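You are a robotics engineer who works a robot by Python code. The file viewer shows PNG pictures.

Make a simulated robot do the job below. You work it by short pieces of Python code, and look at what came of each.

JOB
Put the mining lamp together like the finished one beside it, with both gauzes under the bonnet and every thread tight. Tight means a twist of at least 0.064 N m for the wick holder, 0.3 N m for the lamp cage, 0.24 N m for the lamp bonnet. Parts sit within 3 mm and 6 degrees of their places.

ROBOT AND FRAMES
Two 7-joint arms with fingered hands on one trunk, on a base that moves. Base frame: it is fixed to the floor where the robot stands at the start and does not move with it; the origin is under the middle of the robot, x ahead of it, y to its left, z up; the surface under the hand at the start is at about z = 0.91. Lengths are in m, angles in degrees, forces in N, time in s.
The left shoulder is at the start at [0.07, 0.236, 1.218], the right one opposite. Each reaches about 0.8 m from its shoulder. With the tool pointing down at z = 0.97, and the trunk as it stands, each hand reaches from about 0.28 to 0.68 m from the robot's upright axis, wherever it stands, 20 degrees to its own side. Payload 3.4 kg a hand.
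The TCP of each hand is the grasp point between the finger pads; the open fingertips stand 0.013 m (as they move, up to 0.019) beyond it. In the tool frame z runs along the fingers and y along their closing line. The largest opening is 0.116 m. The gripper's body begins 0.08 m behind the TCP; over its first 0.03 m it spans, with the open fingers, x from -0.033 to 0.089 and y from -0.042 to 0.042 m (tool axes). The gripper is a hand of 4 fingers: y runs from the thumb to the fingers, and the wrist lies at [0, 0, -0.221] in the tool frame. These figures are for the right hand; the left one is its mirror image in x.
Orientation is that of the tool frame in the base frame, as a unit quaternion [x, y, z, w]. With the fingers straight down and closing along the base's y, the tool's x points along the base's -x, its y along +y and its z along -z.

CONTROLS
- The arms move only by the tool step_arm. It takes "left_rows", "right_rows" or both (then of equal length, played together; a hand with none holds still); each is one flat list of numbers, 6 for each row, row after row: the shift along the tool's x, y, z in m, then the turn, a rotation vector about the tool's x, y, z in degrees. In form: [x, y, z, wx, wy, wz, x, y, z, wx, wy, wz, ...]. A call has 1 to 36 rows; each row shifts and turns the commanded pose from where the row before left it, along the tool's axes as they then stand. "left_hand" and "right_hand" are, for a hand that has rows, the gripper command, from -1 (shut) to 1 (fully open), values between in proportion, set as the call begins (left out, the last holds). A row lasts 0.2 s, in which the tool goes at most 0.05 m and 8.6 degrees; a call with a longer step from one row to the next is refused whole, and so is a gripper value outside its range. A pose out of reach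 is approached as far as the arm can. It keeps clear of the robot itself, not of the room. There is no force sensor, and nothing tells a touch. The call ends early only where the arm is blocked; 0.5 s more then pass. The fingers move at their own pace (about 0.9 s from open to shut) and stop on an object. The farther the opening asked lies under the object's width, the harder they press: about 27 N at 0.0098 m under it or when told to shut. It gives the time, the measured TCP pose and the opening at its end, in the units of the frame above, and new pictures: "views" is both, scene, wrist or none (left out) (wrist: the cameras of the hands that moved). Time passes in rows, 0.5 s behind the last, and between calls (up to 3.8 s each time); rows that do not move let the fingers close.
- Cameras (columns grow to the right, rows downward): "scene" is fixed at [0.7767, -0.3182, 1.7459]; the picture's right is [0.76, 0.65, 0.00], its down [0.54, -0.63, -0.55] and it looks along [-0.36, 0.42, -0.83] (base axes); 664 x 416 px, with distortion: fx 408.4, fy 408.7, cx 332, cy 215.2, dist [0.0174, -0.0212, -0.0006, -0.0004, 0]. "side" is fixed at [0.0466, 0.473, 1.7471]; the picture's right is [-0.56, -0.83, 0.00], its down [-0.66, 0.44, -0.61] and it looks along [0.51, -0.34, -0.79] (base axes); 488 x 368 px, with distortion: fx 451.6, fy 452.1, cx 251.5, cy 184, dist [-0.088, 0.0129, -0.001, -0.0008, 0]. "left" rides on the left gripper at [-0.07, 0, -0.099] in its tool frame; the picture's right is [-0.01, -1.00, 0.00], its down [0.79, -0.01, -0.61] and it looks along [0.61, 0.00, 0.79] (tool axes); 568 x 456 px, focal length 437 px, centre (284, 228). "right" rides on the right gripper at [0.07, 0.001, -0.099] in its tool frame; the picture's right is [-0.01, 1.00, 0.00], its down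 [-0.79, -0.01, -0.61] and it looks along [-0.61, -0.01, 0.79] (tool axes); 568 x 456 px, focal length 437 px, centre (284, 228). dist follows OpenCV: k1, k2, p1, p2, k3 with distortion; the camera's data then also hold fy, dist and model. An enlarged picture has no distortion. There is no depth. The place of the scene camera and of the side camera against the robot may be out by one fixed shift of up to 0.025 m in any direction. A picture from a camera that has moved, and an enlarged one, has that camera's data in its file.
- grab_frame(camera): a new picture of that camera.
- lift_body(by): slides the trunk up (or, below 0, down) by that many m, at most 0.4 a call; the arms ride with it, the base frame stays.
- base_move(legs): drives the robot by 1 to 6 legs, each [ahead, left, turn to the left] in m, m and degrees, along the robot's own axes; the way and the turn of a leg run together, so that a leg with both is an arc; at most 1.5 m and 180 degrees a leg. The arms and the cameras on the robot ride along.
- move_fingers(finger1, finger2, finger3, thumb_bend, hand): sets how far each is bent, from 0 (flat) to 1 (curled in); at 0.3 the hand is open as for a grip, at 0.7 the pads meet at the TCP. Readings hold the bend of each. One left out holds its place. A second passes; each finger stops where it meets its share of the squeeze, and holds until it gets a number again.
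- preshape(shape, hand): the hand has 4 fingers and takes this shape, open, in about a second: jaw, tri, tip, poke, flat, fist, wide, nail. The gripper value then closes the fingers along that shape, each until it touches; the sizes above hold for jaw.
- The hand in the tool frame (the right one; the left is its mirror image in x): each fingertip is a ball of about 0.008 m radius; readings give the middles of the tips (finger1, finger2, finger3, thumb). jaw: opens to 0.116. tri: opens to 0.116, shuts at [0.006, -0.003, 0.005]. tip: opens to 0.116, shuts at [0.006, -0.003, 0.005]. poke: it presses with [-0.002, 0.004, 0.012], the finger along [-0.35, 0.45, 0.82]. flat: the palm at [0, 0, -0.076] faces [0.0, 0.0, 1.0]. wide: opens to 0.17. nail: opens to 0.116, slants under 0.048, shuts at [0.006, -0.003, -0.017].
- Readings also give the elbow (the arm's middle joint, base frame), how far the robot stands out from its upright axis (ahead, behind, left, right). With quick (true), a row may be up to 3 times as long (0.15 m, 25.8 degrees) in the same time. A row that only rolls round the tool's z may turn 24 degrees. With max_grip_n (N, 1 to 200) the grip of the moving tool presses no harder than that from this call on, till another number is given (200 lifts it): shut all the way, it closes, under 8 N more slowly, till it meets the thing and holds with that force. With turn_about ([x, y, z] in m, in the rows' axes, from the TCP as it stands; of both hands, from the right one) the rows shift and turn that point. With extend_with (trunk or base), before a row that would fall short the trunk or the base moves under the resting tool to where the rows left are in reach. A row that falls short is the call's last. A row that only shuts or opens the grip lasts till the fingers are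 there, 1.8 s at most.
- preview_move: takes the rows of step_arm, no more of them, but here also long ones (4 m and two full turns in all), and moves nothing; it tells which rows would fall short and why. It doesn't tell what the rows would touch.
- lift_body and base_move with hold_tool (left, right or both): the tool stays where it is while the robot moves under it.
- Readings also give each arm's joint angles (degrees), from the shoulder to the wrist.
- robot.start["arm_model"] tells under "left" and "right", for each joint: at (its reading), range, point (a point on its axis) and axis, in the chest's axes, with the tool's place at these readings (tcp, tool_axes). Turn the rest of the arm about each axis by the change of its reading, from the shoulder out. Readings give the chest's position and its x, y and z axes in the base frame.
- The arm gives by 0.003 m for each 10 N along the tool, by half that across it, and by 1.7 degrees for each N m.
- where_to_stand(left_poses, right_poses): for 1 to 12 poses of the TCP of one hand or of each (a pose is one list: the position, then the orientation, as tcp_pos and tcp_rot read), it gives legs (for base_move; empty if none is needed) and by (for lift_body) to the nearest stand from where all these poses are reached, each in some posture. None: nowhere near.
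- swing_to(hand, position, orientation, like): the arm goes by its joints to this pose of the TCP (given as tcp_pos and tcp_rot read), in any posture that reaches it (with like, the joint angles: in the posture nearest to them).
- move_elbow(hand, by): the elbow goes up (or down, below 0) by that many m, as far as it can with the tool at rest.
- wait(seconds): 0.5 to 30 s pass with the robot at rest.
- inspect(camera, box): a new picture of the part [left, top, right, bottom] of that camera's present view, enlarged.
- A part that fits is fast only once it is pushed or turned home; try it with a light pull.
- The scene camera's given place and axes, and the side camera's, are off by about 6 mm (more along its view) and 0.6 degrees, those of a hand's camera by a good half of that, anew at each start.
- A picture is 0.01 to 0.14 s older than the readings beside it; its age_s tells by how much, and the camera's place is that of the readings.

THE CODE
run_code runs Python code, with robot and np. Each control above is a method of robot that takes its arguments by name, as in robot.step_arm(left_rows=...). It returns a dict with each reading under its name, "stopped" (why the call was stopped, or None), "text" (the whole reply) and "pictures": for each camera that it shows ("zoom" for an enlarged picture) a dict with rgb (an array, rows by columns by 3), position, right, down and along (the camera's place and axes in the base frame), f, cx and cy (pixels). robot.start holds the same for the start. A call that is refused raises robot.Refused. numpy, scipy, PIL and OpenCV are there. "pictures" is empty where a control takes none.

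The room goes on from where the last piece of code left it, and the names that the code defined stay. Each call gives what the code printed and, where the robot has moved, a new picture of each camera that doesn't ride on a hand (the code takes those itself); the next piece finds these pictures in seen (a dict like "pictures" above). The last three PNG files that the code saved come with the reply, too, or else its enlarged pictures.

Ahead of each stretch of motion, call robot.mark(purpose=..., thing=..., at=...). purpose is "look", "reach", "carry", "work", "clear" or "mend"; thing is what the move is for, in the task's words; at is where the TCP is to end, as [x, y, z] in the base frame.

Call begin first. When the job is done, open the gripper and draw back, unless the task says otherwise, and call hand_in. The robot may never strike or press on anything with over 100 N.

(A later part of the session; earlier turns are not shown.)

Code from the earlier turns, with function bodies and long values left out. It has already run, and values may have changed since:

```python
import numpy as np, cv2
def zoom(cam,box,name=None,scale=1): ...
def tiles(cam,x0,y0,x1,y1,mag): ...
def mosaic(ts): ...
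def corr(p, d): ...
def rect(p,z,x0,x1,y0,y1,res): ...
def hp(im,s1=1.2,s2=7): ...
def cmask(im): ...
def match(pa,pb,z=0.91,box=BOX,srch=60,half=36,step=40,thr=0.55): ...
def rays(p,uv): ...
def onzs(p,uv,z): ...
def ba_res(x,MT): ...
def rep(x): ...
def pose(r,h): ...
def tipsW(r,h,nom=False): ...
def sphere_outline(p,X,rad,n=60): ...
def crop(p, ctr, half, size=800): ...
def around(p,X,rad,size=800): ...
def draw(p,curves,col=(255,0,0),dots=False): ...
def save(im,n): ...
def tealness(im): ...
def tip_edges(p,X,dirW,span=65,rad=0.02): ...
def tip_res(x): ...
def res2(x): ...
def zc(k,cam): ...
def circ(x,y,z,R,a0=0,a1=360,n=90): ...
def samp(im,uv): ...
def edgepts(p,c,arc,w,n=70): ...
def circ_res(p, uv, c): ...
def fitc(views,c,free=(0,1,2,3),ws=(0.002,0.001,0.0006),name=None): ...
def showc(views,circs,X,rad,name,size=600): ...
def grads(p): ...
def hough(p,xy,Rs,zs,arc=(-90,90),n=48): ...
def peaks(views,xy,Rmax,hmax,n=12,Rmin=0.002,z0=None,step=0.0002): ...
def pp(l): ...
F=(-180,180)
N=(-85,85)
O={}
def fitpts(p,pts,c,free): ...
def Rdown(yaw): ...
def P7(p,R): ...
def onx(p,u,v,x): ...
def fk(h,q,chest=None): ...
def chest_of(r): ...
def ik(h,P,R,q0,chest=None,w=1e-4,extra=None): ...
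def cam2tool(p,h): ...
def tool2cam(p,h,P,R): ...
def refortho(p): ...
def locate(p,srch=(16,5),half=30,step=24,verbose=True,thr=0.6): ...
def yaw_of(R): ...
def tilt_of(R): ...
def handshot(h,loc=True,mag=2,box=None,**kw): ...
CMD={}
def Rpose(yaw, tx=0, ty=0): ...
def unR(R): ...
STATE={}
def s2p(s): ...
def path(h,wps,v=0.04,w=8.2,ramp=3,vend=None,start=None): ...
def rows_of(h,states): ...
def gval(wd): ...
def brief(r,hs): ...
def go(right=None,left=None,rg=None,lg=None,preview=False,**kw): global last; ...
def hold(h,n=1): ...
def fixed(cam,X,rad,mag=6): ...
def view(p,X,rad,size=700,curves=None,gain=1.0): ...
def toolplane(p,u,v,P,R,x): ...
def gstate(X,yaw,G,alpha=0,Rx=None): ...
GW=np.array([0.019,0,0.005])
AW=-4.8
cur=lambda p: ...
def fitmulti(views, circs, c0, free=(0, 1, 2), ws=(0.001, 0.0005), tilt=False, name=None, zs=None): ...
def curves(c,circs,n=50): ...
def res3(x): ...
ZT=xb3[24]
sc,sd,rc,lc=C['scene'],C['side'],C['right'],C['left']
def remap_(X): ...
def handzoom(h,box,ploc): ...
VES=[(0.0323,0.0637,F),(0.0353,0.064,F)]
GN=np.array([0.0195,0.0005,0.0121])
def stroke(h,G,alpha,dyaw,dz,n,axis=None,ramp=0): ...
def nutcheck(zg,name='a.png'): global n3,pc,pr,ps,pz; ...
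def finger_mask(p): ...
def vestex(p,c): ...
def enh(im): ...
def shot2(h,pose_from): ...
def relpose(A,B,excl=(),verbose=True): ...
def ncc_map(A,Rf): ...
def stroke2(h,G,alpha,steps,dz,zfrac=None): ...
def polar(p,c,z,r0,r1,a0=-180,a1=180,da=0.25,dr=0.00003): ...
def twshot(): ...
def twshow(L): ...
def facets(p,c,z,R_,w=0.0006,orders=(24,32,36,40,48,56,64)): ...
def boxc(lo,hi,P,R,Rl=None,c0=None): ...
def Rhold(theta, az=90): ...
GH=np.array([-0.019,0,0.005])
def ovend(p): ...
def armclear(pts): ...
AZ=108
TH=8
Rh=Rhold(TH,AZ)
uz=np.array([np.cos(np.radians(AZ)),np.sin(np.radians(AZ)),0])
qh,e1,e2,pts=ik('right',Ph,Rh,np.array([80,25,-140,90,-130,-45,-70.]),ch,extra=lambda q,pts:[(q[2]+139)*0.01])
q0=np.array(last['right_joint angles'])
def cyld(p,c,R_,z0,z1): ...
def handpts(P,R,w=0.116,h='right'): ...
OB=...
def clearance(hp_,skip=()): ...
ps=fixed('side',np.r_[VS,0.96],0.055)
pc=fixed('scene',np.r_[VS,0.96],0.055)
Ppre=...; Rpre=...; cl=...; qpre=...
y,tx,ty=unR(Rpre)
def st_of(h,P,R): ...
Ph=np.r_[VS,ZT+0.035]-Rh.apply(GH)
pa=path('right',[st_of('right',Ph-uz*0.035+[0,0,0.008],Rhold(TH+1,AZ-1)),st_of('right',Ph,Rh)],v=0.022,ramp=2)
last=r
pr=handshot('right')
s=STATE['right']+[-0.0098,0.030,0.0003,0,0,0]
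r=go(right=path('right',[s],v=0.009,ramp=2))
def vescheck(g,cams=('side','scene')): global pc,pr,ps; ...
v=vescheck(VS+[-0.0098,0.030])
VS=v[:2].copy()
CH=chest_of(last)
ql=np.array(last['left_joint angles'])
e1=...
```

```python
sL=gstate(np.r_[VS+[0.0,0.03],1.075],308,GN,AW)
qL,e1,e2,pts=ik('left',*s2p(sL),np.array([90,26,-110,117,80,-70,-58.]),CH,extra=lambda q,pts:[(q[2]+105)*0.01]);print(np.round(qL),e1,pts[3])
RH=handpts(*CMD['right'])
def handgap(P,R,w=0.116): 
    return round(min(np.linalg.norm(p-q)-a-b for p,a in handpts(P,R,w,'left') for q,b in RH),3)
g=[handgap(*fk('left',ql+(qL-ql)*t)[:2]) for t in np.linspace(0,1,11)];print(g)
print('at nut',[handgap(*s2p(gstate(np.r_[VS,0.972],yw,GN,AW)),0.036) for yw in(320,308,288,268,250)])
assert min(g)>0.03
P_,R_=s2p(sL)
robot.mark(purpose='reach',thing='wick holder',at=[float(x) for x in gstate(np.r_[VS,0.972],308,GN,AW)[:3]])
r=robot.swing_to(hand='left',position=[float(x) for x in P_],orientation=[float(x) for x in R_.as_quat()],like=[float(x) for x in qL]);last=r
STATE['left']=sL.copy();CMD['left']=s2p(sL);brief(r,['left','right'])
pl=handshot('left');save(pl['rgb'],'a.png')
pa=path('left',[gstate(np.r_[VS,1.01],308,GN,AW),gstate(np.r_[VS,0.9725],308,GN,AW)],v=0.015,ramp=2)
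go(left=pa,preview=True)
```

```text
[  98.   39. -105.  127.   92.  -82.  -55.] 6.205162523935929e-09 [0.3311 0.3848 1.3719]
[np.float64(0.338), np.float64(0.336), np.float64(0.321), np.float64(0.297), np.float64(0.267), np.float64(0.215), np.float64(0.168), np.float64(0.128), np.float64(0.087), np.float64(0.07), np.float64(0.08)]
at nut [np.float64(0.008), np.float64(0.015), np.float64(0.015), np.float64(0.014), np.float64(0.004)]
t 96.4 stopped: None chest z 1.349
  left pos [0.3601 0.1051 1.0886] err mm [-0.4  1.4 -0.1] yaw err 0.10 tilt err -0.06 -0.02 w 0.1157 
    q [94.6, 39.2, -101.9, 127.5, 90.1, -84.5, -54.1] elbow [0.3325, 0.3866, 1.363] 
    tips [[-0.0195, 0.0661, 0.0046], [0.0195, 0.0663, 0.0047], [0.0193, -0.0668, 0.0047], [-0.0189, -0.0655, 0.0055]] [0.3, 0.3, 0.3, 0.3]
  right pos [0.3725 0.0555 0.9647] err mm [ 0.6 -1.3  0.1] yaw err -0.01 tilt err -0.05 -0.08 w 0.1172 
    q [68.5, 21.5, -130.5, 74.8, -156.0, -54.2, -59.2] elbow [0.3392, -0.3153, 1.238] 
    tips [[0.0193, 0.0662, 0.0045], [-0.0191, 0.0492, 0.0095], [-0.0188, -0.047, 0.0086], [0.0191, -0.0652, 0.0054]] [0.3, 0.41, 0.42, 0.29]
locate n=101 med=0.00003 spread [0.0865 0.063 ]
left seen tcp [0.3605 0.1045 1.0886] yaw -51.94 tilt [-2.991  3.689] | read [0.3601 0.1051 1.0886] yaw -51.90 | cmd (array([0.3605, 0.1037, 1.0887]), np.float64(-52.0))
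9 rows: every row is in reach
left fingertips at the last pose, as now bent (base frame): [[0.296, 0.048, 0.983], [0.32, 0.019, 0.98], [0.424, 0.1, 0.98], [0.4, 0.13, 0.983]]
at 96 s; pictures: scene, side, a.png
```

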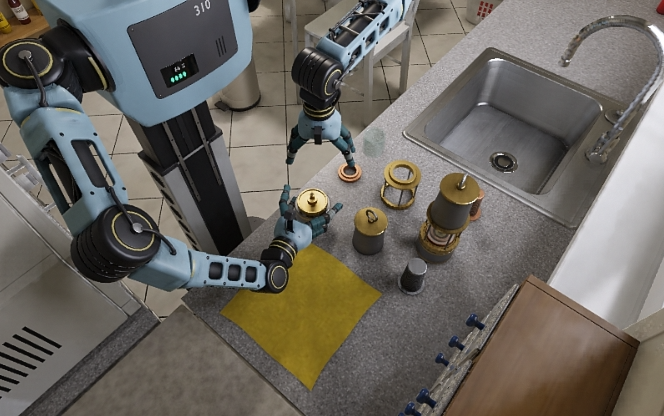

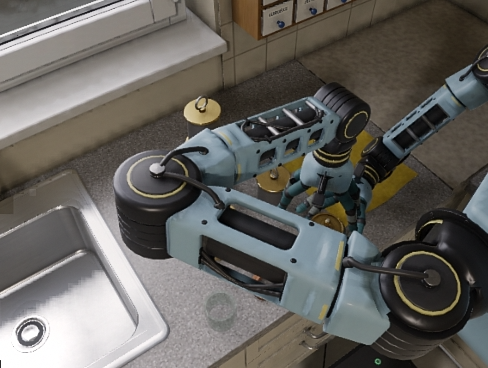

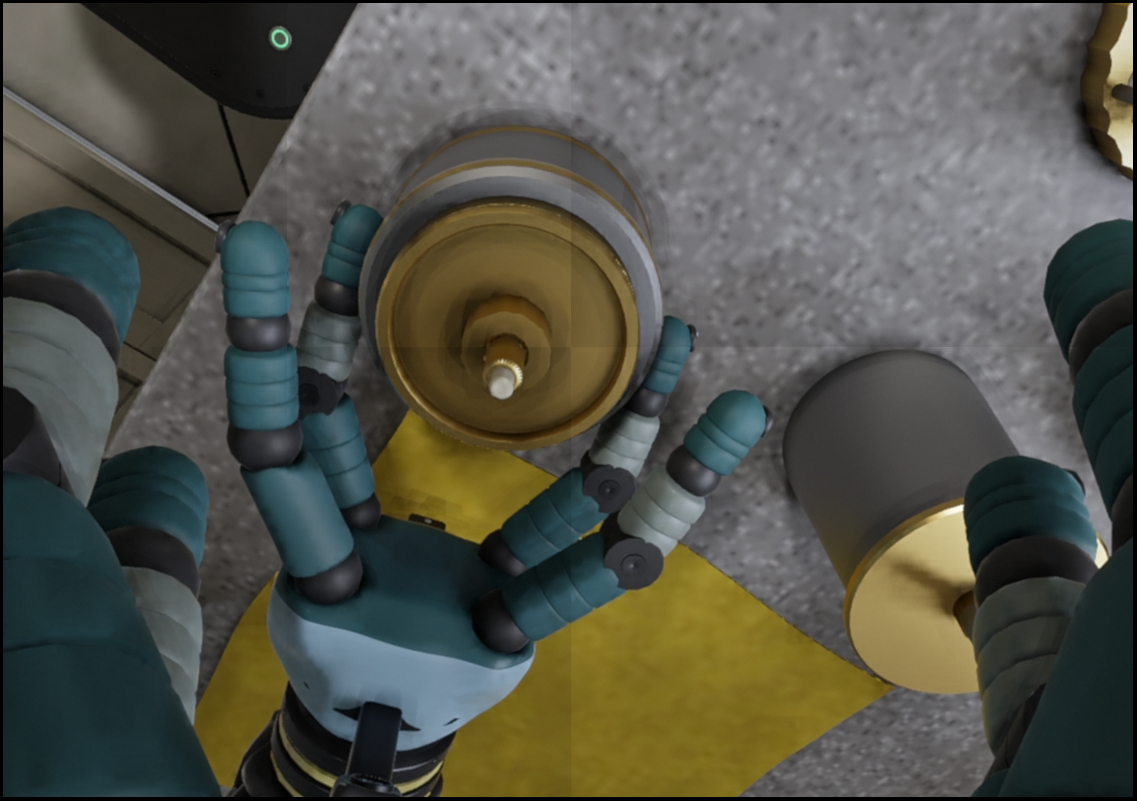

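```python
v=fitmulti([(pl,F),(fixed('scene',np.r_[VS,0.96],0.05),F)],VES,np.r_[VS,ZT],ws=(0.0015,0.001,0.0005),name='vessel');VS=v[:2].copy()
Ps,Rs=cam2tool(pl,'left');dL=Ps-CMD['left'][0];print('actual - cmd',dL)
pa=path('left',[gstate(np.r_[VS-dL[:2],1.025],305,GW,AW),gstate(np.r_[VS-dL[:2],0.9795],305,GW,AW)],v=0.013,ramp=2)
r=go(left=pa,lg=gval(0.036))
pl=handshot('left');Ps,Rs=cam2tool(pl,'left');pr=handshot('right')
v=fitmulti([(pl,F),(pr,F)],VES,np.r_[VS,ZT],ws=(0.0015,0.001,0.0005),name='vessel')
print('pinch - nut',(Ps+Rs.apply(GW)-np.r_[v[:2],0.97])*1e3)
save(np.hstack([pl['rgb'][:800,:1136],pr['rgb'][:800,:1136]]),'a.png')
```

```text
vessel [0.3714 0.0588 0.9098] tilt [0. 0.] med 0.00013 inl 0.61 274
actual - cmd [ 0.      0.0007 -0.0001]
t 98.8 stopped: None chest z 1.3467
  left pos [0.36   0.072  0.9873] err mm [-0.8 -1.2  1.2] yaw err -0.23 tilt err -0.04 0.12 w 0.0342 
    q [84.3, 28.3, -110.9, 117.3, 76.9, -75.6, -53.4] elbow [0.3537, 0.3429, 1.3114] 
    tips [[-0.0189, 0.0255, 0.0047], [0.0187, 0.0265, 0.0056], [0.0196, -0.0263, 0.0052], [-0.0193, -0.0263, 0.0052]] [0.57, 0.58, 0.57, 0.58]
locate: too few 3
locate n=7 med=0.00002 spread [0.0001 0.024 ]
right seen tcp [0.3714 0.0558 0.9651] yaw 106.79 tilt [-17.6882  53.8939] | read [0.3725 0.0554 0.9647] yaw 107.61 | cmd (array([0.3719, 0.0568, 0.9646]), np.float64(108.0))
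vessel [0.3716 0.0589 0.9103] tilt [0. 0.] med 0.00019 inl 0.53 206
pinch - nut [-1.0397 -2.1337 10.6877]
at 99 s; pictures: scene, side
```

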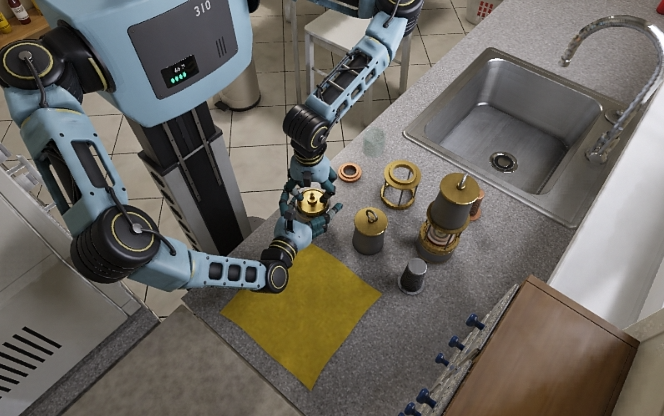

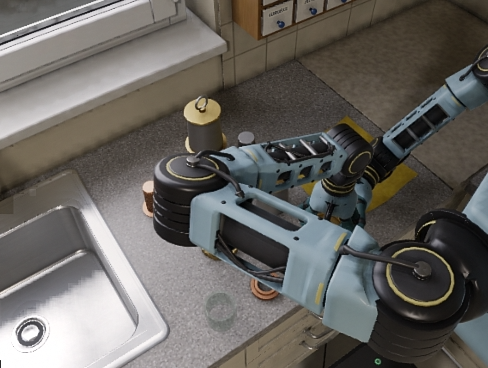

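```python
def readcam(h,box=None,mag=2):
    p=handshot(h,loc=False) if box is None else zoom(h,box)
    return tool2cam(p,h,*pose(last,h))
pl=readcam('left');P,R=pose(last,'left')
vl=fitmulti([(pl,F)],VES,np.r_[VS,ZT],ws=(0.002,0.001,0.0005),name='vessel by left')
print('pinch - nut',(P+R.apply(GW)-(vl[:3]+[0,0,0.06]))*1e3)
pr=readcam('right');vr=fitmulti([(pr,F)],VES,np.r_[VS,ZT],ws=(0.002,0.001,0.0005),name='vessel by right')
save(cv2.resize(np.hstack([draw(pl,curves(vl,VES),dots=True)[:800,:1136],draw(pr,curves(vr,VES),dots=True)[:800,:1136]]),(1704,600),interpolation=cv2.INTER_AREA),'a.png')
```

```text
vessel by left [0.372  0.0589 0.9096] tilt [0. 0.] med 0.00009 inl 0.66 105
pinch - nut [-1.462  -2.0646 11.0473]
vessel by right [0.3723 0.058  0.9102] tilt [0. 0.] med 0.00008 inl 0.72 108
at 99 s; pictures: a.png
```

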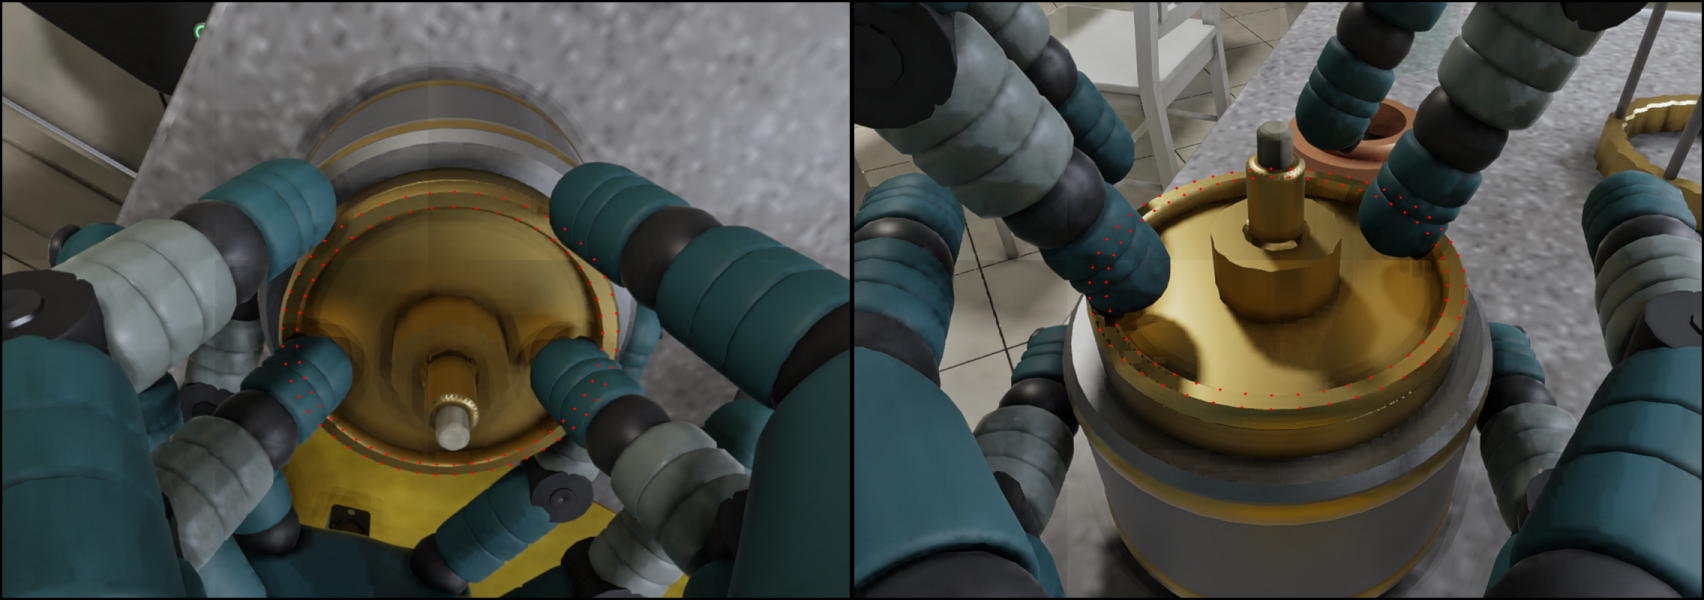

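```python
robot.mark(purpose='work',thing='wick holder',at=[float(x) for x in STATE['left'][:3]])
s=STATE['left']+[0.0013,0.0020,-0.0012,0,0,0]
r=go(left=[s]*4,lg=-1,max_grip_n=200)
def nshot():
    pz=readcam('right',[215,90,345,230]);pv=readcam('right',[130,90,440,320])
    v=fitmulti([(pv,F)],VES,vr,ws=(0.0012,0.0005),name='vessel');facets(pv,v,v[2]+0.064,0.0353,orders=(48,))
    return dict(pz=pz,v=v,pl=readcam('left'),pr=readcam('right'),r=last)
def nshow(L):
    g=lambda im:(255*(im/255.)**0.7).astype(np.uint8)
    save(np.hstack([g(t['pz']['rgb']) for t in L]),'a.png')
    save(np.vstack([g(polar(t['pz'],t['v'],t['v'][2]+0.072,0.009,0.0135,a0=200,a1=380,da=0.125)) for t in L]),'b.png')
NS=[nshot()]
r=go(left=stroke('left',GW,AW,-34,-0.0005,4))
NS.append(nshot());nshow(NS);brief(last,['right'])
```

```text
t 100.1 stopped: None chest z 1.3467
  left pos [0.3608 0.0733 0.9865] err mm [-1.3 -1.9  1.6] yaw err -0.23 tilt err 0.11 0.17 w 0.0024 
    q [84.3, 28.9, -111.1, 117.4, 76.7, -75.5, -53.9] elbow [0.3508, 0.3463, 1.3096] 
    tips [[-0.0189, 0.0089, 0.0059], [0.0189, 0.02, 0.0053], [0.0198, -0.0177, 0.0043], [-0.0194, -0.0058, 0.0047]] [0.68, 0.62, 0.63, 0.7]
vessel [0.3723 0.0578 0.9103] tilt [0. 0.] med 0.00007 inl 0.68 117
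482 48: 21um @0.3
t 101.5 stopped: None chest z 1.3509
  left pos [0.3715 0.081  0.9859] err mm [-0.9  2.4  1.5] yaw err 0.38 tilt err -0.06 0.14 w 0.0064 
    q [86.6, 27.9, -114.2, 116.9, 75.2, -73.7, -86.4] elbow [0.3534, 0.3392, 1.3241] 
    tips [[-0.0196, 0.0052, 0.0037], [0.0186, 0.0162, 0.0041], [0.0183, -0.0138, 0.0042], [-0.0188, -0.0028, 0.002]] [0.71, 0.65, 0.66, 0.74]
vessel [0.3727 0.0566 0.9095] tilt [0. 0.] med 0.00012 inl 0.77 70
507 48: 24um @-0.8
t 101.5 stopped: None chest z 1.3509
  right pos [0.373  0.0548 0.9636] err mm [ 1.1 -2.  -1. ] yaw err -0.13 tilt err 0.14 -0.14 w 0.1172 
    q [68.2, 21.6, -130.6, 74.5, -156.0, -54.2, -59.4] elbow [0.3369, -0.3177, 1.2358] 
    tips [[0.0193, 0.0662, 0.0045], [-0.019, 0.0478, 0.0081], [-0.019, -0.0476, 0.0087], [0.0191, -0.0652, 0.0054]] [0.3, 0.42, 0.42, 0.29]
at 104 s; pictures: scene, side, a.png, b.png
```

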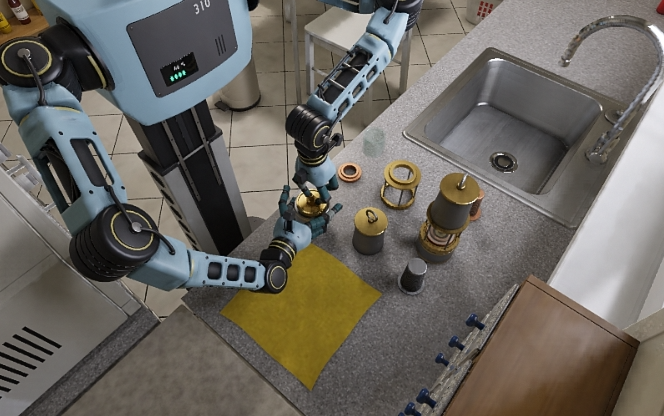

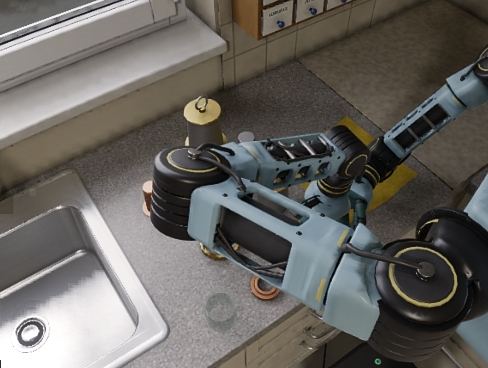

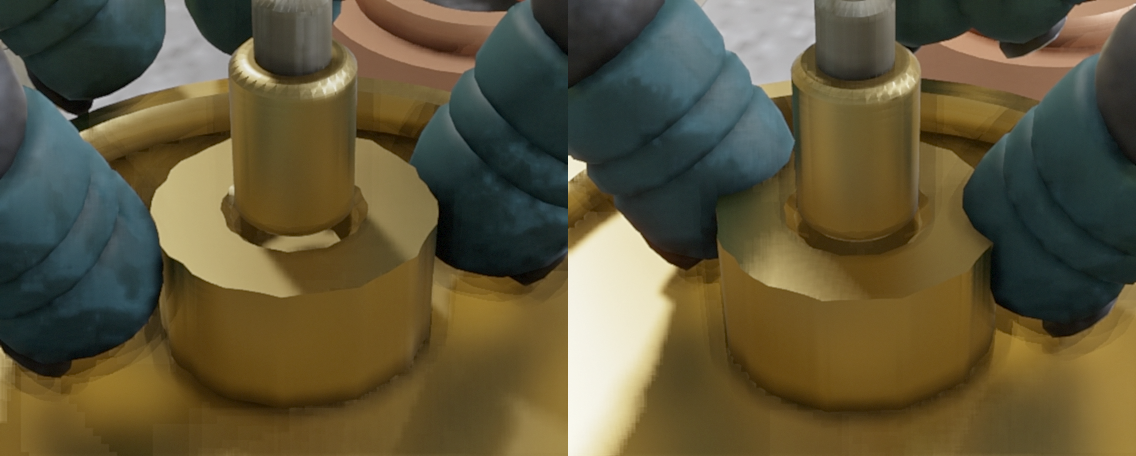

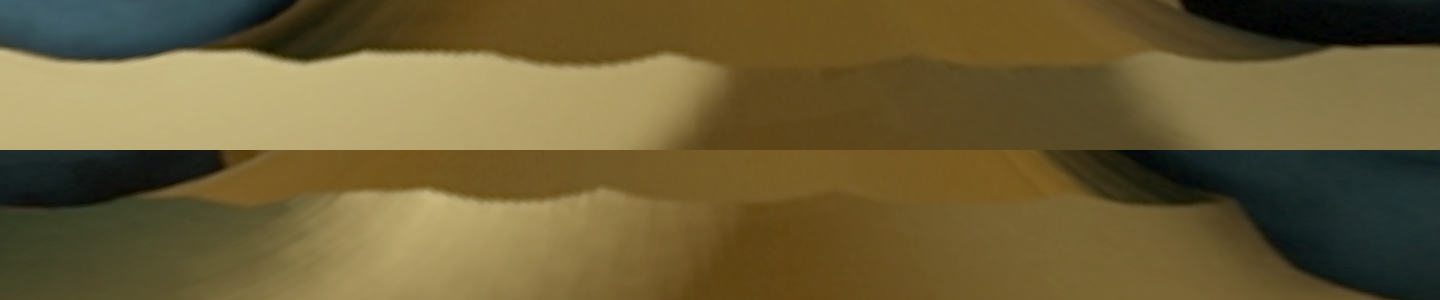

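```python
def relpose2(A,B,zmask=None):
    def prep(p):
        g=cv2.cvtColor(p['rgb'],cv2.COLOR_RGB2GRAY).astype(np.float32);b=cv2.GaussianBlur(g,(0,0),12)
        return np.uint8(np.clip(128+(cv2.GaussianBlur(g,(0,0),1.2)-b)/(b+10)*600,0,255))
    try:
        q=locate(A,half=20,step=12,verbose=False)
    except Exception as e: q=None
    A=q if q is not None else A
    return relpose(A,B),A
Al=shot2('left',readcam('left',[0,0,100,100]));Ar=shot2('right',readcam('right',[0,0,100,100]))
robot.mark(purpose='clear',thing='wick holder',at=[float(x) for x in STATE['left'][:3]+[0,0,0.05]])
r=go(left=hold('left',1),lg=gval(0.036))
Bl=shot2('left',Al);Br=shot2('right',Ar)
for h,A,B in(('left',Al,Bl),('right',Ar,Br)):
    try:
        (rv,qq),A2=relpose2(A,B);Pa,Ra=cam2tool(A2,h);Pb,Rb=cam2tool(qq,h);print(h,'tcp shift world mm',(Pb-Pa)*1e3,'in tool',Ra.inv().apply(Pb-Pa)*1e3,'torque est',-rv[2]/1.7)
    except Exception as e: print(h,e)
NS.append(nshot());nshow(NS)
```

```text
t 110.6 stopped: None chest z 1.3498
  left pos [0.3712 0.0786 0.9855] err mm [-1.2  0.   1.1] yaw err 0.22 tilt err -0.21 0.14 w 0.0361 
    q [86.6, 27.8, -114.1, 116.9, 75.2, -73.6, -86.4] elbow [0.3554, 0.3396, 1.3234] 
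    tips [[-0.0187, 0.0253, 0.0051], [0.018, 0.0272, 0.0038], [0.0185, -0.027, 0.0043], [-0.0188, -0.0261, 0.0052]] [0.58, 0.57, 0.57, 0.58]
n 666 turn about x,y,z deg [-0.1999  0.0172 -0.1179] +-0.011 cam shift mm [-0.4536 -2.5504  0.2109] res px 0.27
left tcp shift world mm [-0.6048 -2.9175  0.4137] in tool [ 2.8548  0.668  -0.6724] torque est 0.06936878293444795
n 111 turn about x,y,z deg [0.1293 0.0431 0.1302] +-0.015 cam shift mm [ 0.265  -0.1694 -0.0375] res px 0.19
right tcp shift world mm [-0.0088 -0.0401  0.1917] in tool [ 0.1846 -0.0209 -0.0626] torque est -0.07660850842870418
vessel [0.373  0.0574 0.9111] tilt [0. 0.] med 0.00018 inl 0.53 57
50 48: 55um @1.2
at 111 s; pictures: scene, side, a.png, b.png
```

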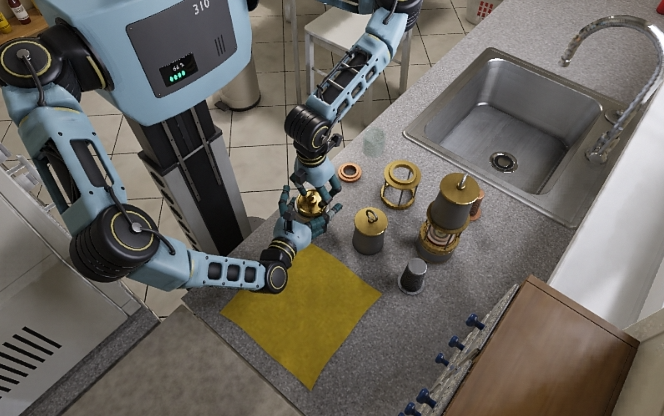

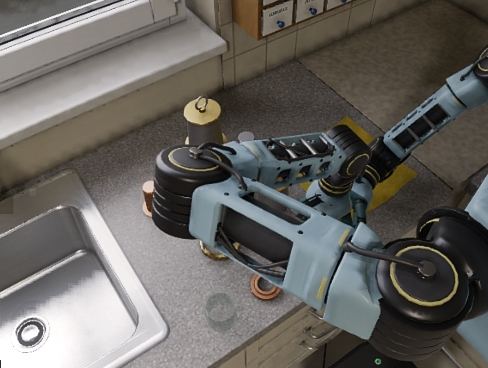

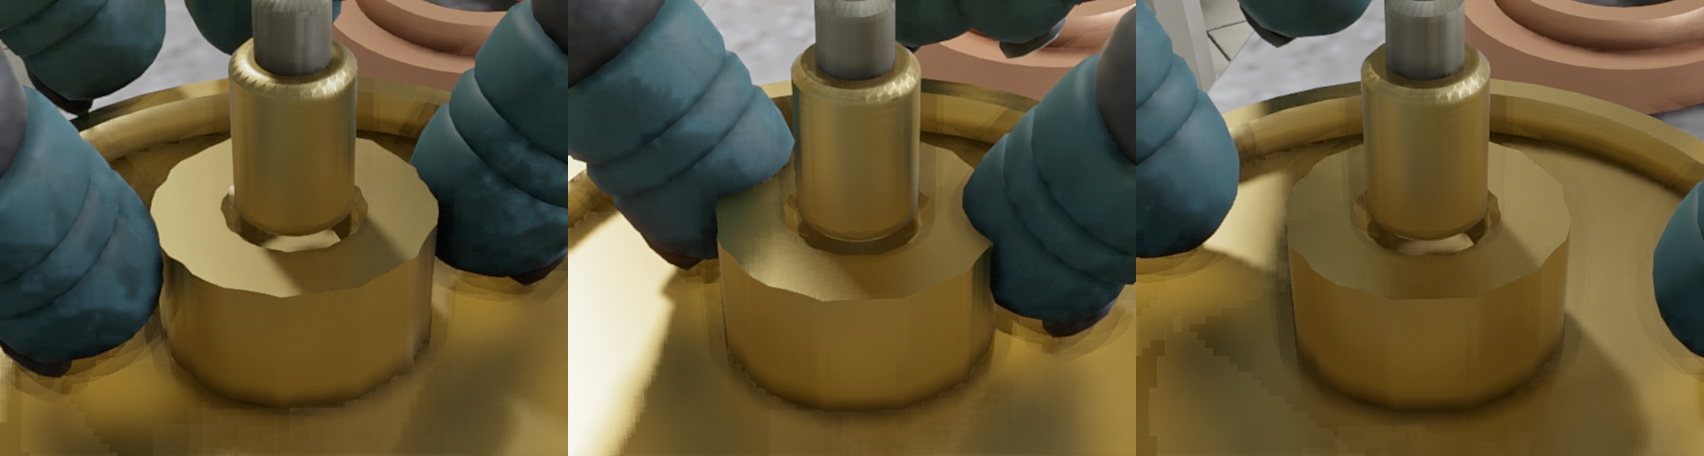

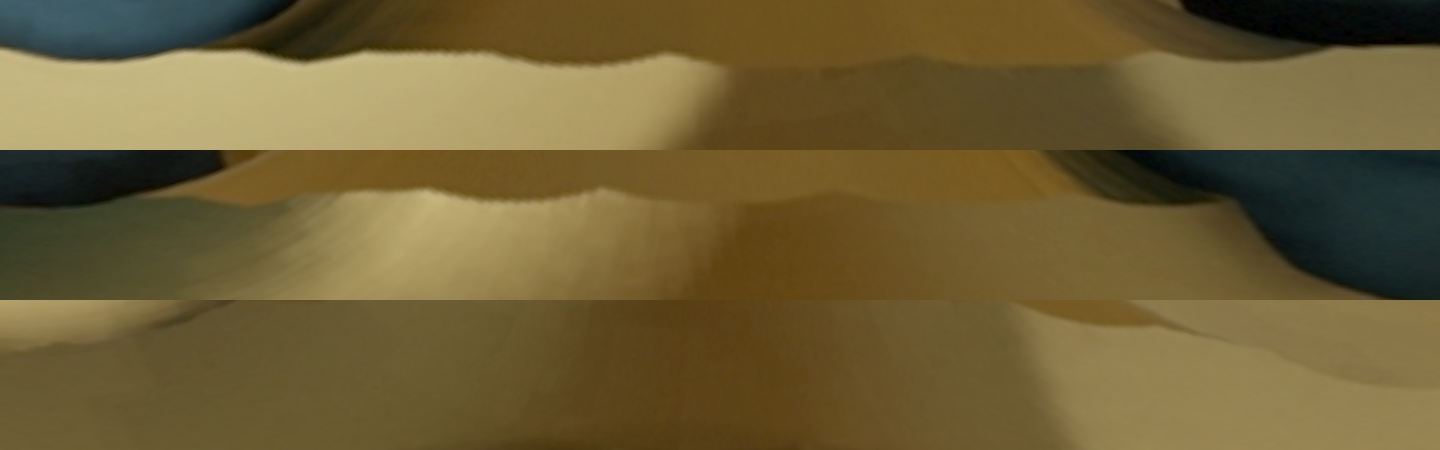

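```python
RG=O['ring'][:2].copy()
A0=STATE['left'].copy()
pa=path('left',[A0+[0,0.002,0.035,4,0,0],[0.362,0.15,1.035,315,0,1],[RG[0],RG[1]-0.003,0.972,350,0,0]],v=0.03,ramp=2)
print(len(pa),min(handgap(*s2p(s),0.036) for s in pa),min(clearance(handpts(*s2p(s),0.036,'left')) for s in pa))
go(left=pa,preview=True)
robot.mark(purpose='reach',thing='glass ring',at=[float(RG[0]),float(RG[1]),0.924])
r=go(left=pa,right=hold('right',1),rg=1)
pl=handshot('left')
RINGC=[(0.0179,0.0149,F),(0.0229,0.0149,(-100,100)),(0.0311,0.0099,F)]
c=fitmulti([(pl,F)],RINGC,np.r_[RG,ZT],ws=(0.0015,0.0007),name='ring')
save(draw(pl,curves(c,RINGC),dots=True),'a.png')
```

```text
12 0.018 (np.float64(0.04), 'glass', np.float64(0.048))
12 rows: every row is in reach
left fingertips at the last pose, as now bent (base frame): [[0.332, 0.194, 0.967], [0.369, 0.187, 0.968], [0.379, 0.24, 0.968], [0.341, 0.245, 0.967]]
t 113.5 stopped: None chest z 1.3494
  right pos [0.3719 0.0557 0.9654] err mm [-0.  -1.1  0.8] yaw err -0.13 tilt err 0.14 -0.14 w 0.1148 
    q [68.4, 21.3, -130.6, 74.4, -156.1, -54.4, -59.2] elbow [0.3344, -0.3122, 1.2392] 
    tips [[0.0198, 0.0663, 0.004], [-0.0188, 0.0501, 0.0094], [-0.0187, -0.0489, 0.0108], [0.0191, -0.0652, 0.0054]] [0.29, 0.41, 0.41, 0.29]
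  left pos [0.3547 0.216  0.9727] err mm [-0.8 -0.6  0.7] yaw err -0.21 tilt err -0.09 0.24 w 0.0347 
    q [83.4, 64.0, -116.7, 130.2, 65.2, -67.9, -28.2] elbow [0.2429, 0.4716, 1.3234] 
    tips [[-0.0187, 0.0253, 0.0051], [0.0191, 0.0279, 0.0054], [0.0191, -0.0256, 0.005], [-0.0188, -0.0261, 0.0052]] [0.58, 0.57, 0.57, 0.58]
locate n=36 med=0.00004 spread [0.0602 0.0415]
left seen tcp [0.3545 0.217  0.9721] yaw -10.15 tilt [0.0614 0.2579] | read [0.3547 0.216  0.9727] yaw -10.21 | cmd (array([0.3555, 0.2166, 0.972 ]), np.float64(-10.0))
ring [0.3556 0.2196 0.9096] tilt [0. 0.] med 0.00002 inl 1.00 171
at 114 s; pictures: scene, side, a.png
```

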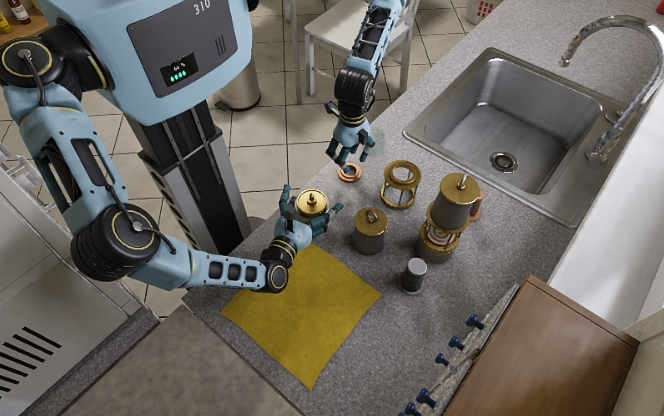

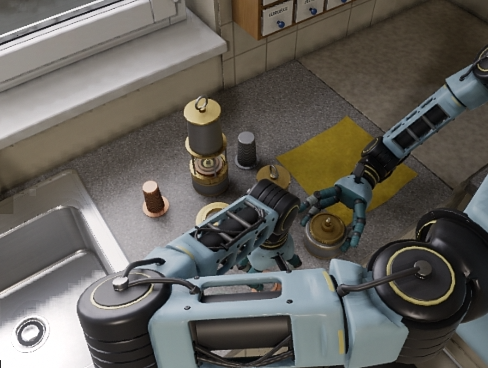

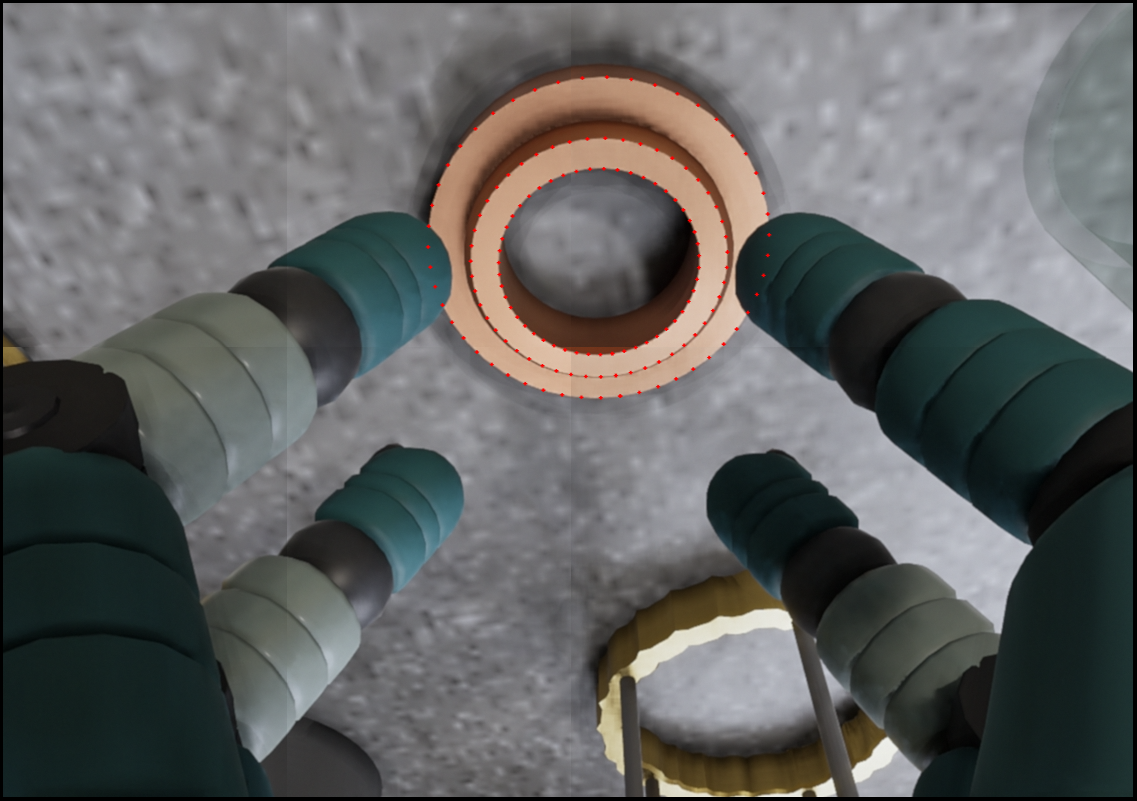

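```python
pr=handshot('right');v=fitmulti([(pr,F),(fixed('scene',np.r_[VS,0.96],0.05),F),(fixed('side',np.r_[VS,0.96],0.05),F)],VES,np.r_[VS+[0.0003,-0.0005],ZT],ws=(0.0015,0.001,0.0005),name='vessel');VS=v[:2].copy()
pq=fixed('side',np.r_[O['cu'][:2],0.95],0.06)
O['cutop']=fitc([(pq,F)],(*O['cu'][:2],ZT+0.0765,0.016),free=(2,3),ws=(0.001,0.0005),name='cu top')
fitc([(pq,(-110,110)),(sc,(-5,125))],O['cu'],ws=(0.001,0.0005),name='cu flange')
pp(peaks([(pq,N)],O['cu'][:2],0.034,0.085,8,Rmin=0.012))
save(np.hstack([cv2.resize(pr['rgb'],(994,700)),view(pq,np.r_[O['cu'][:2],0.95],0.055,700,[circ(*O['cutop']),circ(*O['cu'])])[1]]),'a.png')
r=robot.grab_frame(camera='right');print(r['right_fingertips'],r['right_bend'],r['time'])
```

```text
locate n=96 med=0.00003 spread [0.0319 0.0692]
right seen tcp [0.3714 0.0568 0.9643] yaw 107.43 tilt [-17.7549  53.8871] | read [0.3719 0.0557 0.9654] yaw 107.44 | cmd (array([0.3719, 0.0568, 0.9646]), np.float64(108.0))
vessel [0.3714 0.0568 0.9098] tilt [0. 0.] med 0.00013 inl 0.66 408
cu top [0.6546 0.3211 0.9852 0.016 ] h=0.0754 med 0.00045 [20]
cu flange [0.6548 0.3217 0.9121 0.0299] h=0.0023 med 0.00002 [29, 54]
R12.0 h76.0 (0.67)  R16.6 h4.8 (0.63)  R24.2 h0.4 (0.61)  R25.0 h1.6 (0.60)  R18.6 h84.0 (0.59)  R17.6 h6.2 (0.59)  R33.4 h11.6 (0.56)  R17.8 h7.6 (0.56)
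Traceback (most recent call last):
  File "code67", line 8, in <module>
    r=robot.grab_frame(camera='right');print(r['right_fingertips'],r['right_bend'],r['time'])
                                             ~^^^^^^^^^^^^^^^^^^^^
KeyError: 'right_fingertips'
at 114 s; pictures: a.png
```

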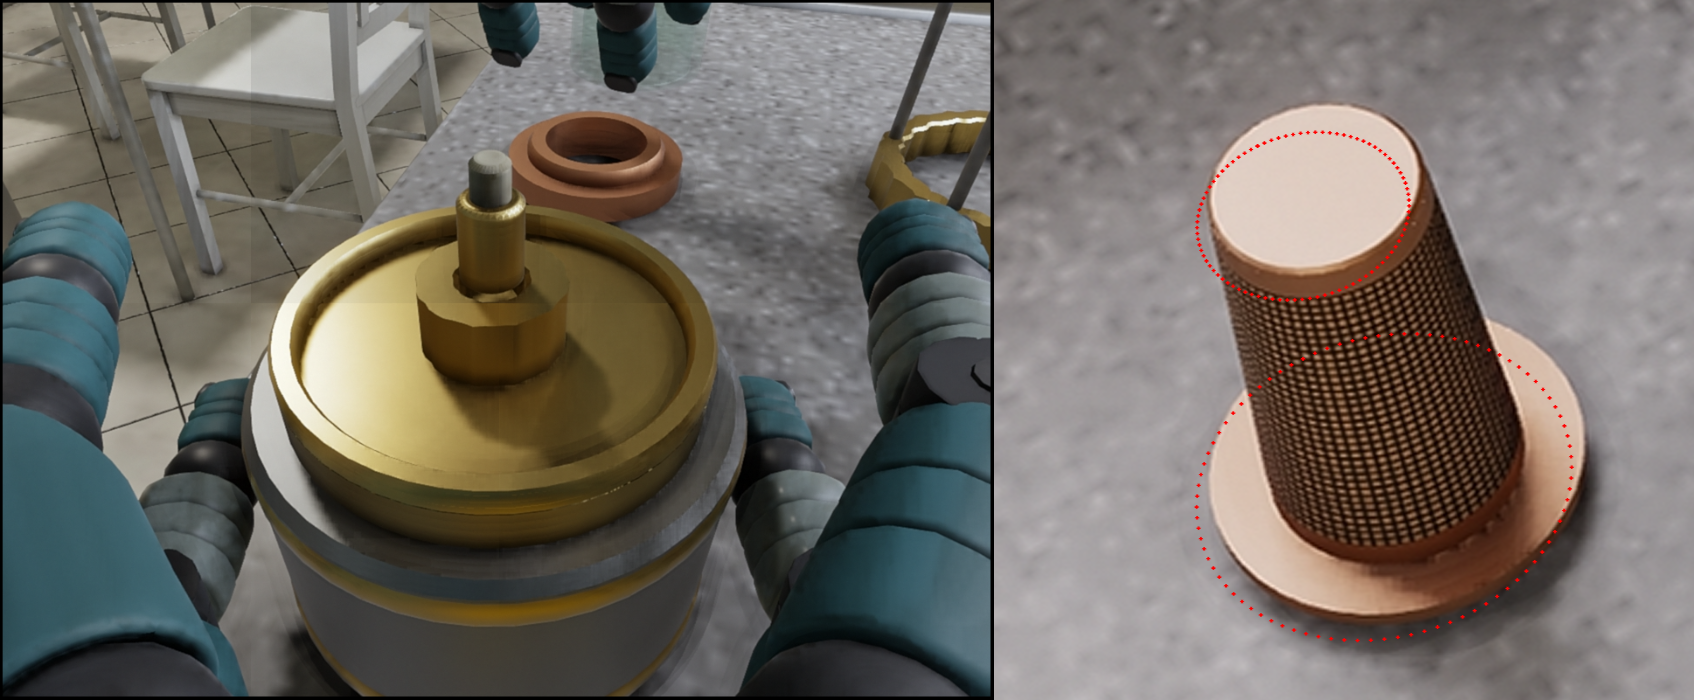

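```python
c=fitc([(pq,(-120,120)),(sc,(-5,125))],(0.6552,0.3186,ZT+0.0065,0.0299),ws=(0.0012,0.0005),name='cu flange');O['cu']=c
O['cutop']=fitc([(pq,F),(sc,(20,150))],(*c[:2],ZT+0.080,0.016),ws=(0.0012,0.0005),name='cu top')
pp(peaks([(pq,N)],O['cu'][:2],0.034,0.085,8,Rmin=0.012))
OB['cu']=(O['cu'],0.021,ZT,ZT+0.081)
pq2=fixed('side',np.r_[O['steel'][:2],0.95],0.06)
save(np.hstack([view(pq,np.r_[O['cu'][:2],0.95],0.055,700,[circ(*O['cutop']),circ(*O['cu'])])[1],view(pq2,np.r_[O['steel'][:2],0.95],0.055,700,[circ(*O['steel']),circ(*O['steel'][:2],ZT+0.003,0.03)],gain=1.4)[1]]),'a.png')
```

```text
cu flange [0.655  0.3179 0.9169 0.0301] h=0.0071 med 0.00001 [68, 53]
cu top [0.6557 0.3178 0.989  0.0158] h=0.0791 med 0.00006 [70, 70]
R15.8 h80.2 (0.99)  R29.8 h6.4 (0.92)  R17.2 h75.2 (0.75)  R20.4 h7.0 (0.74)  R31.2 h-2.0 (0.59)  R17.6 h2.6 (0.46)  R15.2 h-1.2 (0.44)  R16.4 h-0.0 (0.41)
at 114 s; pictures: a.png
```

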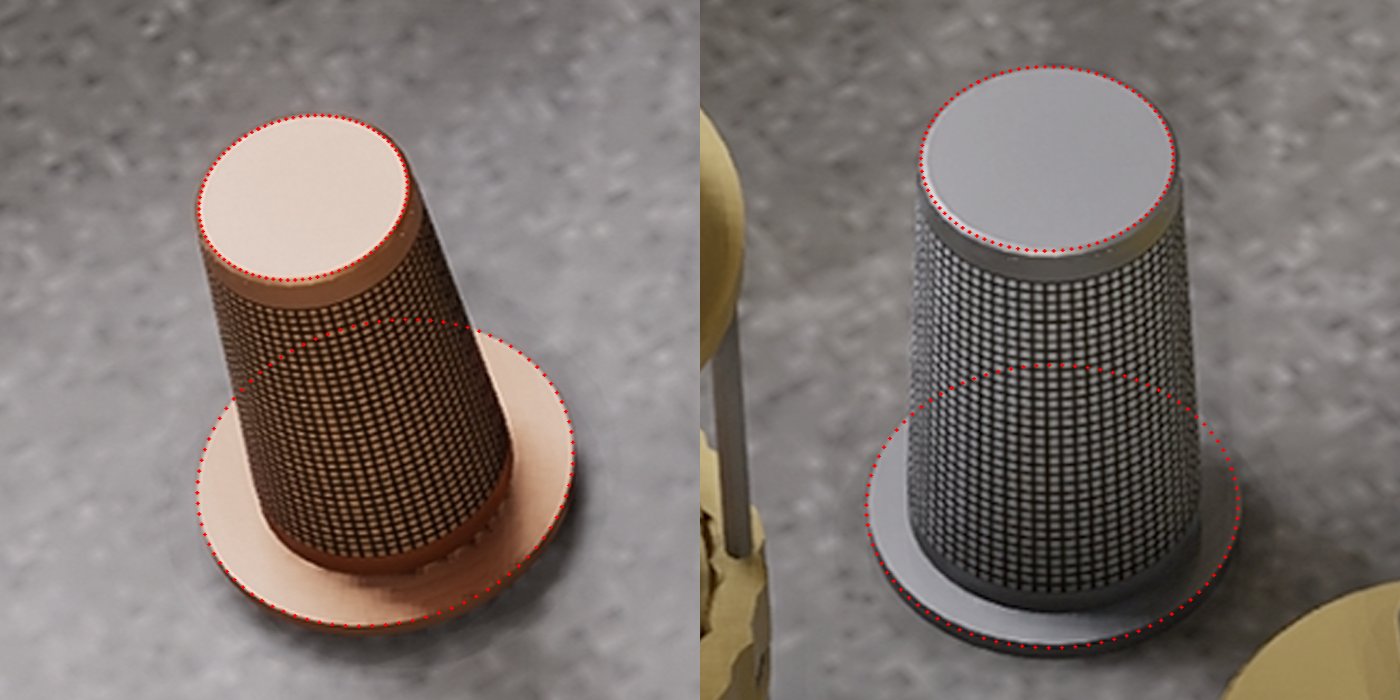

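```python
dL=np.array([-0.0009,0.0001,0.0004])
tgt=np.r_[RG,ZT+0.0140]-dL
pa=path('left',[np.r_[tgt[:2],0.95,352,0,0],np.r_[tgt,352,0,0]],v=0.012,ramp=2)
print(min(clearance(handpts(*s2p(s),0.068,'left')) for s in pa))
r=go(left=pa,lg=gval(0.068))
pl=readcam('left');P,R=pose(last,'left')
c=fitmulti([(pl,F)],RINGC,np.r_[RG,ZT],ws=(0.002,0.001,0.0005),name='ring');print('ring base in tool',R.inv().apply(c[:3]-P))
save(draw(pl,curves(c,RINGC),dots=True),'a.png')
```

```text
(np.float64(0.014), 'glass', np.float64(-0.0))
t 115.3 stopped: None chest z 1.3494
  left pos [0.357  0.2196 0.9249] err mm [0.6 0.1 1.5] yaw err -0.14 tilt err -0.23 0.02 w 0.0681 
    q [77.0, 60.1, -118.2, 123.2, 60.2, -62.3, -25.8] elbow [0.2521, 0.4609, 1.2995] 
    tips [[-0.0192, 0.0411, 0.0055], [0.0192, 0.0411, 0.0049], [0.019, -0.0419, 0.0044], [-0.0189, -0.0421, 0.0049]] [0.47, 0.47, 0.47, 0.46]
ring [0.3567 0.2197 0.9108] tilt [0. 0.] med 0.00002 inl 1.00 184
ring base in tool [-0.0002 -0.0001  0.0141]
at 115 s; pictures: scene, side, a.png
```

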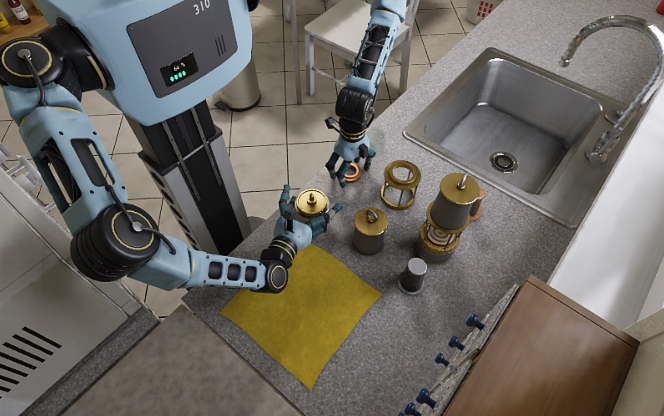

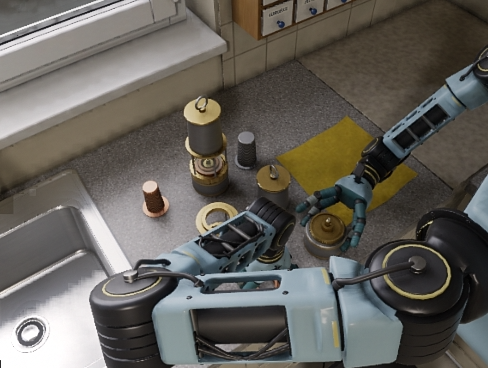

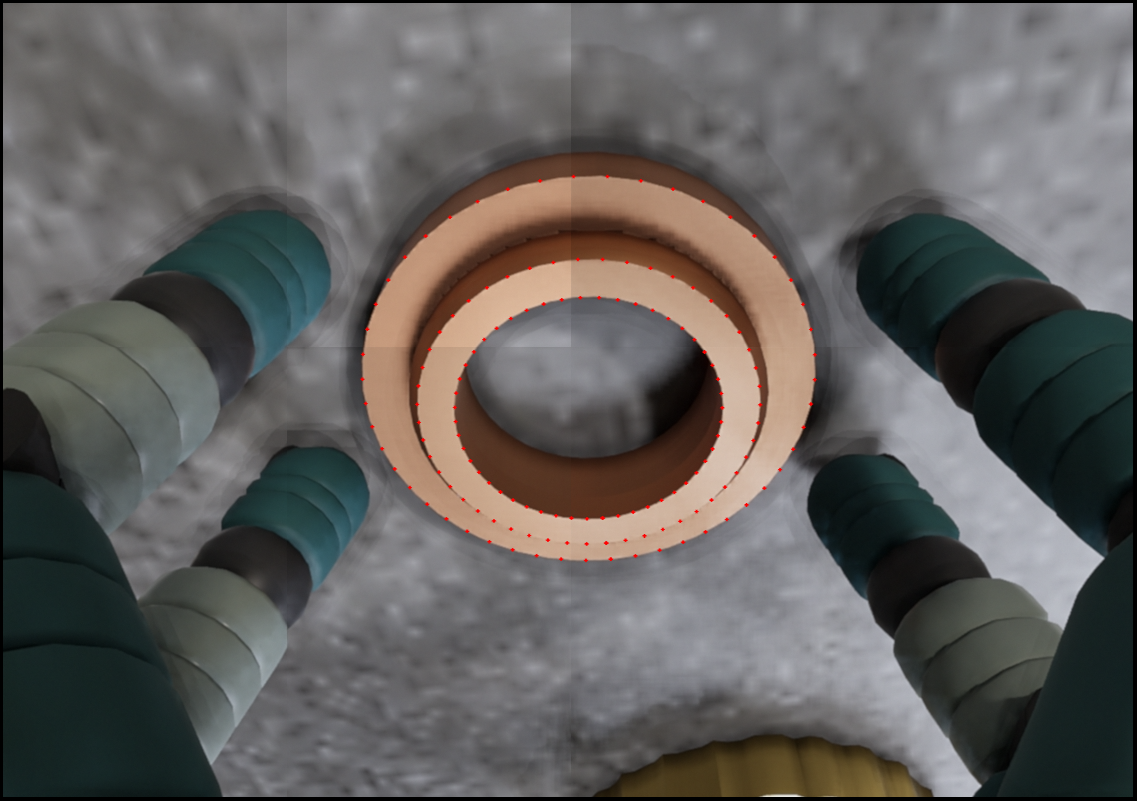

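```python
r=go(left=hold('left',2),lg=gval(0.040),max_grip_n=12)
def inhand(circs,G,tilt=True,show='a.png',ws=(0.002,0.001,0.0005),views=()):
    global pl
    pl=readcam('left');P,R=pose(last,'left')
    c=fitmulti([(pl,F)],circs,P+R.apply(G),ws=ws,name='held')
    if tilt: c=fitmulti([(pl,F)],circs,c,ws=(0.0007,0.0004),name='held',tilt=True)
    g=R.inv().apply(c[:3]-P);print('base in tool',g)
    if show: save(draw(pl,curves(c,circs),dots=True),show)
    return g,c
G,c=inhand(RINGC,[0,0,0.0141])
```

```text
t 116.5 stopped: None chest z 1.3494
  left pos [0.3571 0.2198 0.9247] err mm [0.7 0.3 1.3] yaw err -0.14 tilt err -0.23 0.02 w 0.046 
    q [77.0, 60.1, -118.2, 123.2, 60.1, -62.2, -25.8] elbow [0.2521, 0.4609, 1.2995] 
    tips [[-0.0196, 0.0308, 0.0048], [0.0196, 0.0312, 0.0053], [0.0183, -0.0301, 0.0041], [-0.0192, -0.0306, 0.0034]] [0.54, 0.55, 0.55, 0.54]
held [0.357  0.22   0.9113] tilt [0. 0.] med 0.00004 inl 0.96 173
held [0.3569 0.2201 0.9114] tilt [ 0.1246 -0.3372] med 0.00003 inl 0.98 171
base in tool [-0.0002 -0.0003  0.0133]
at 117 s; pictures: scene, side, a.png
```

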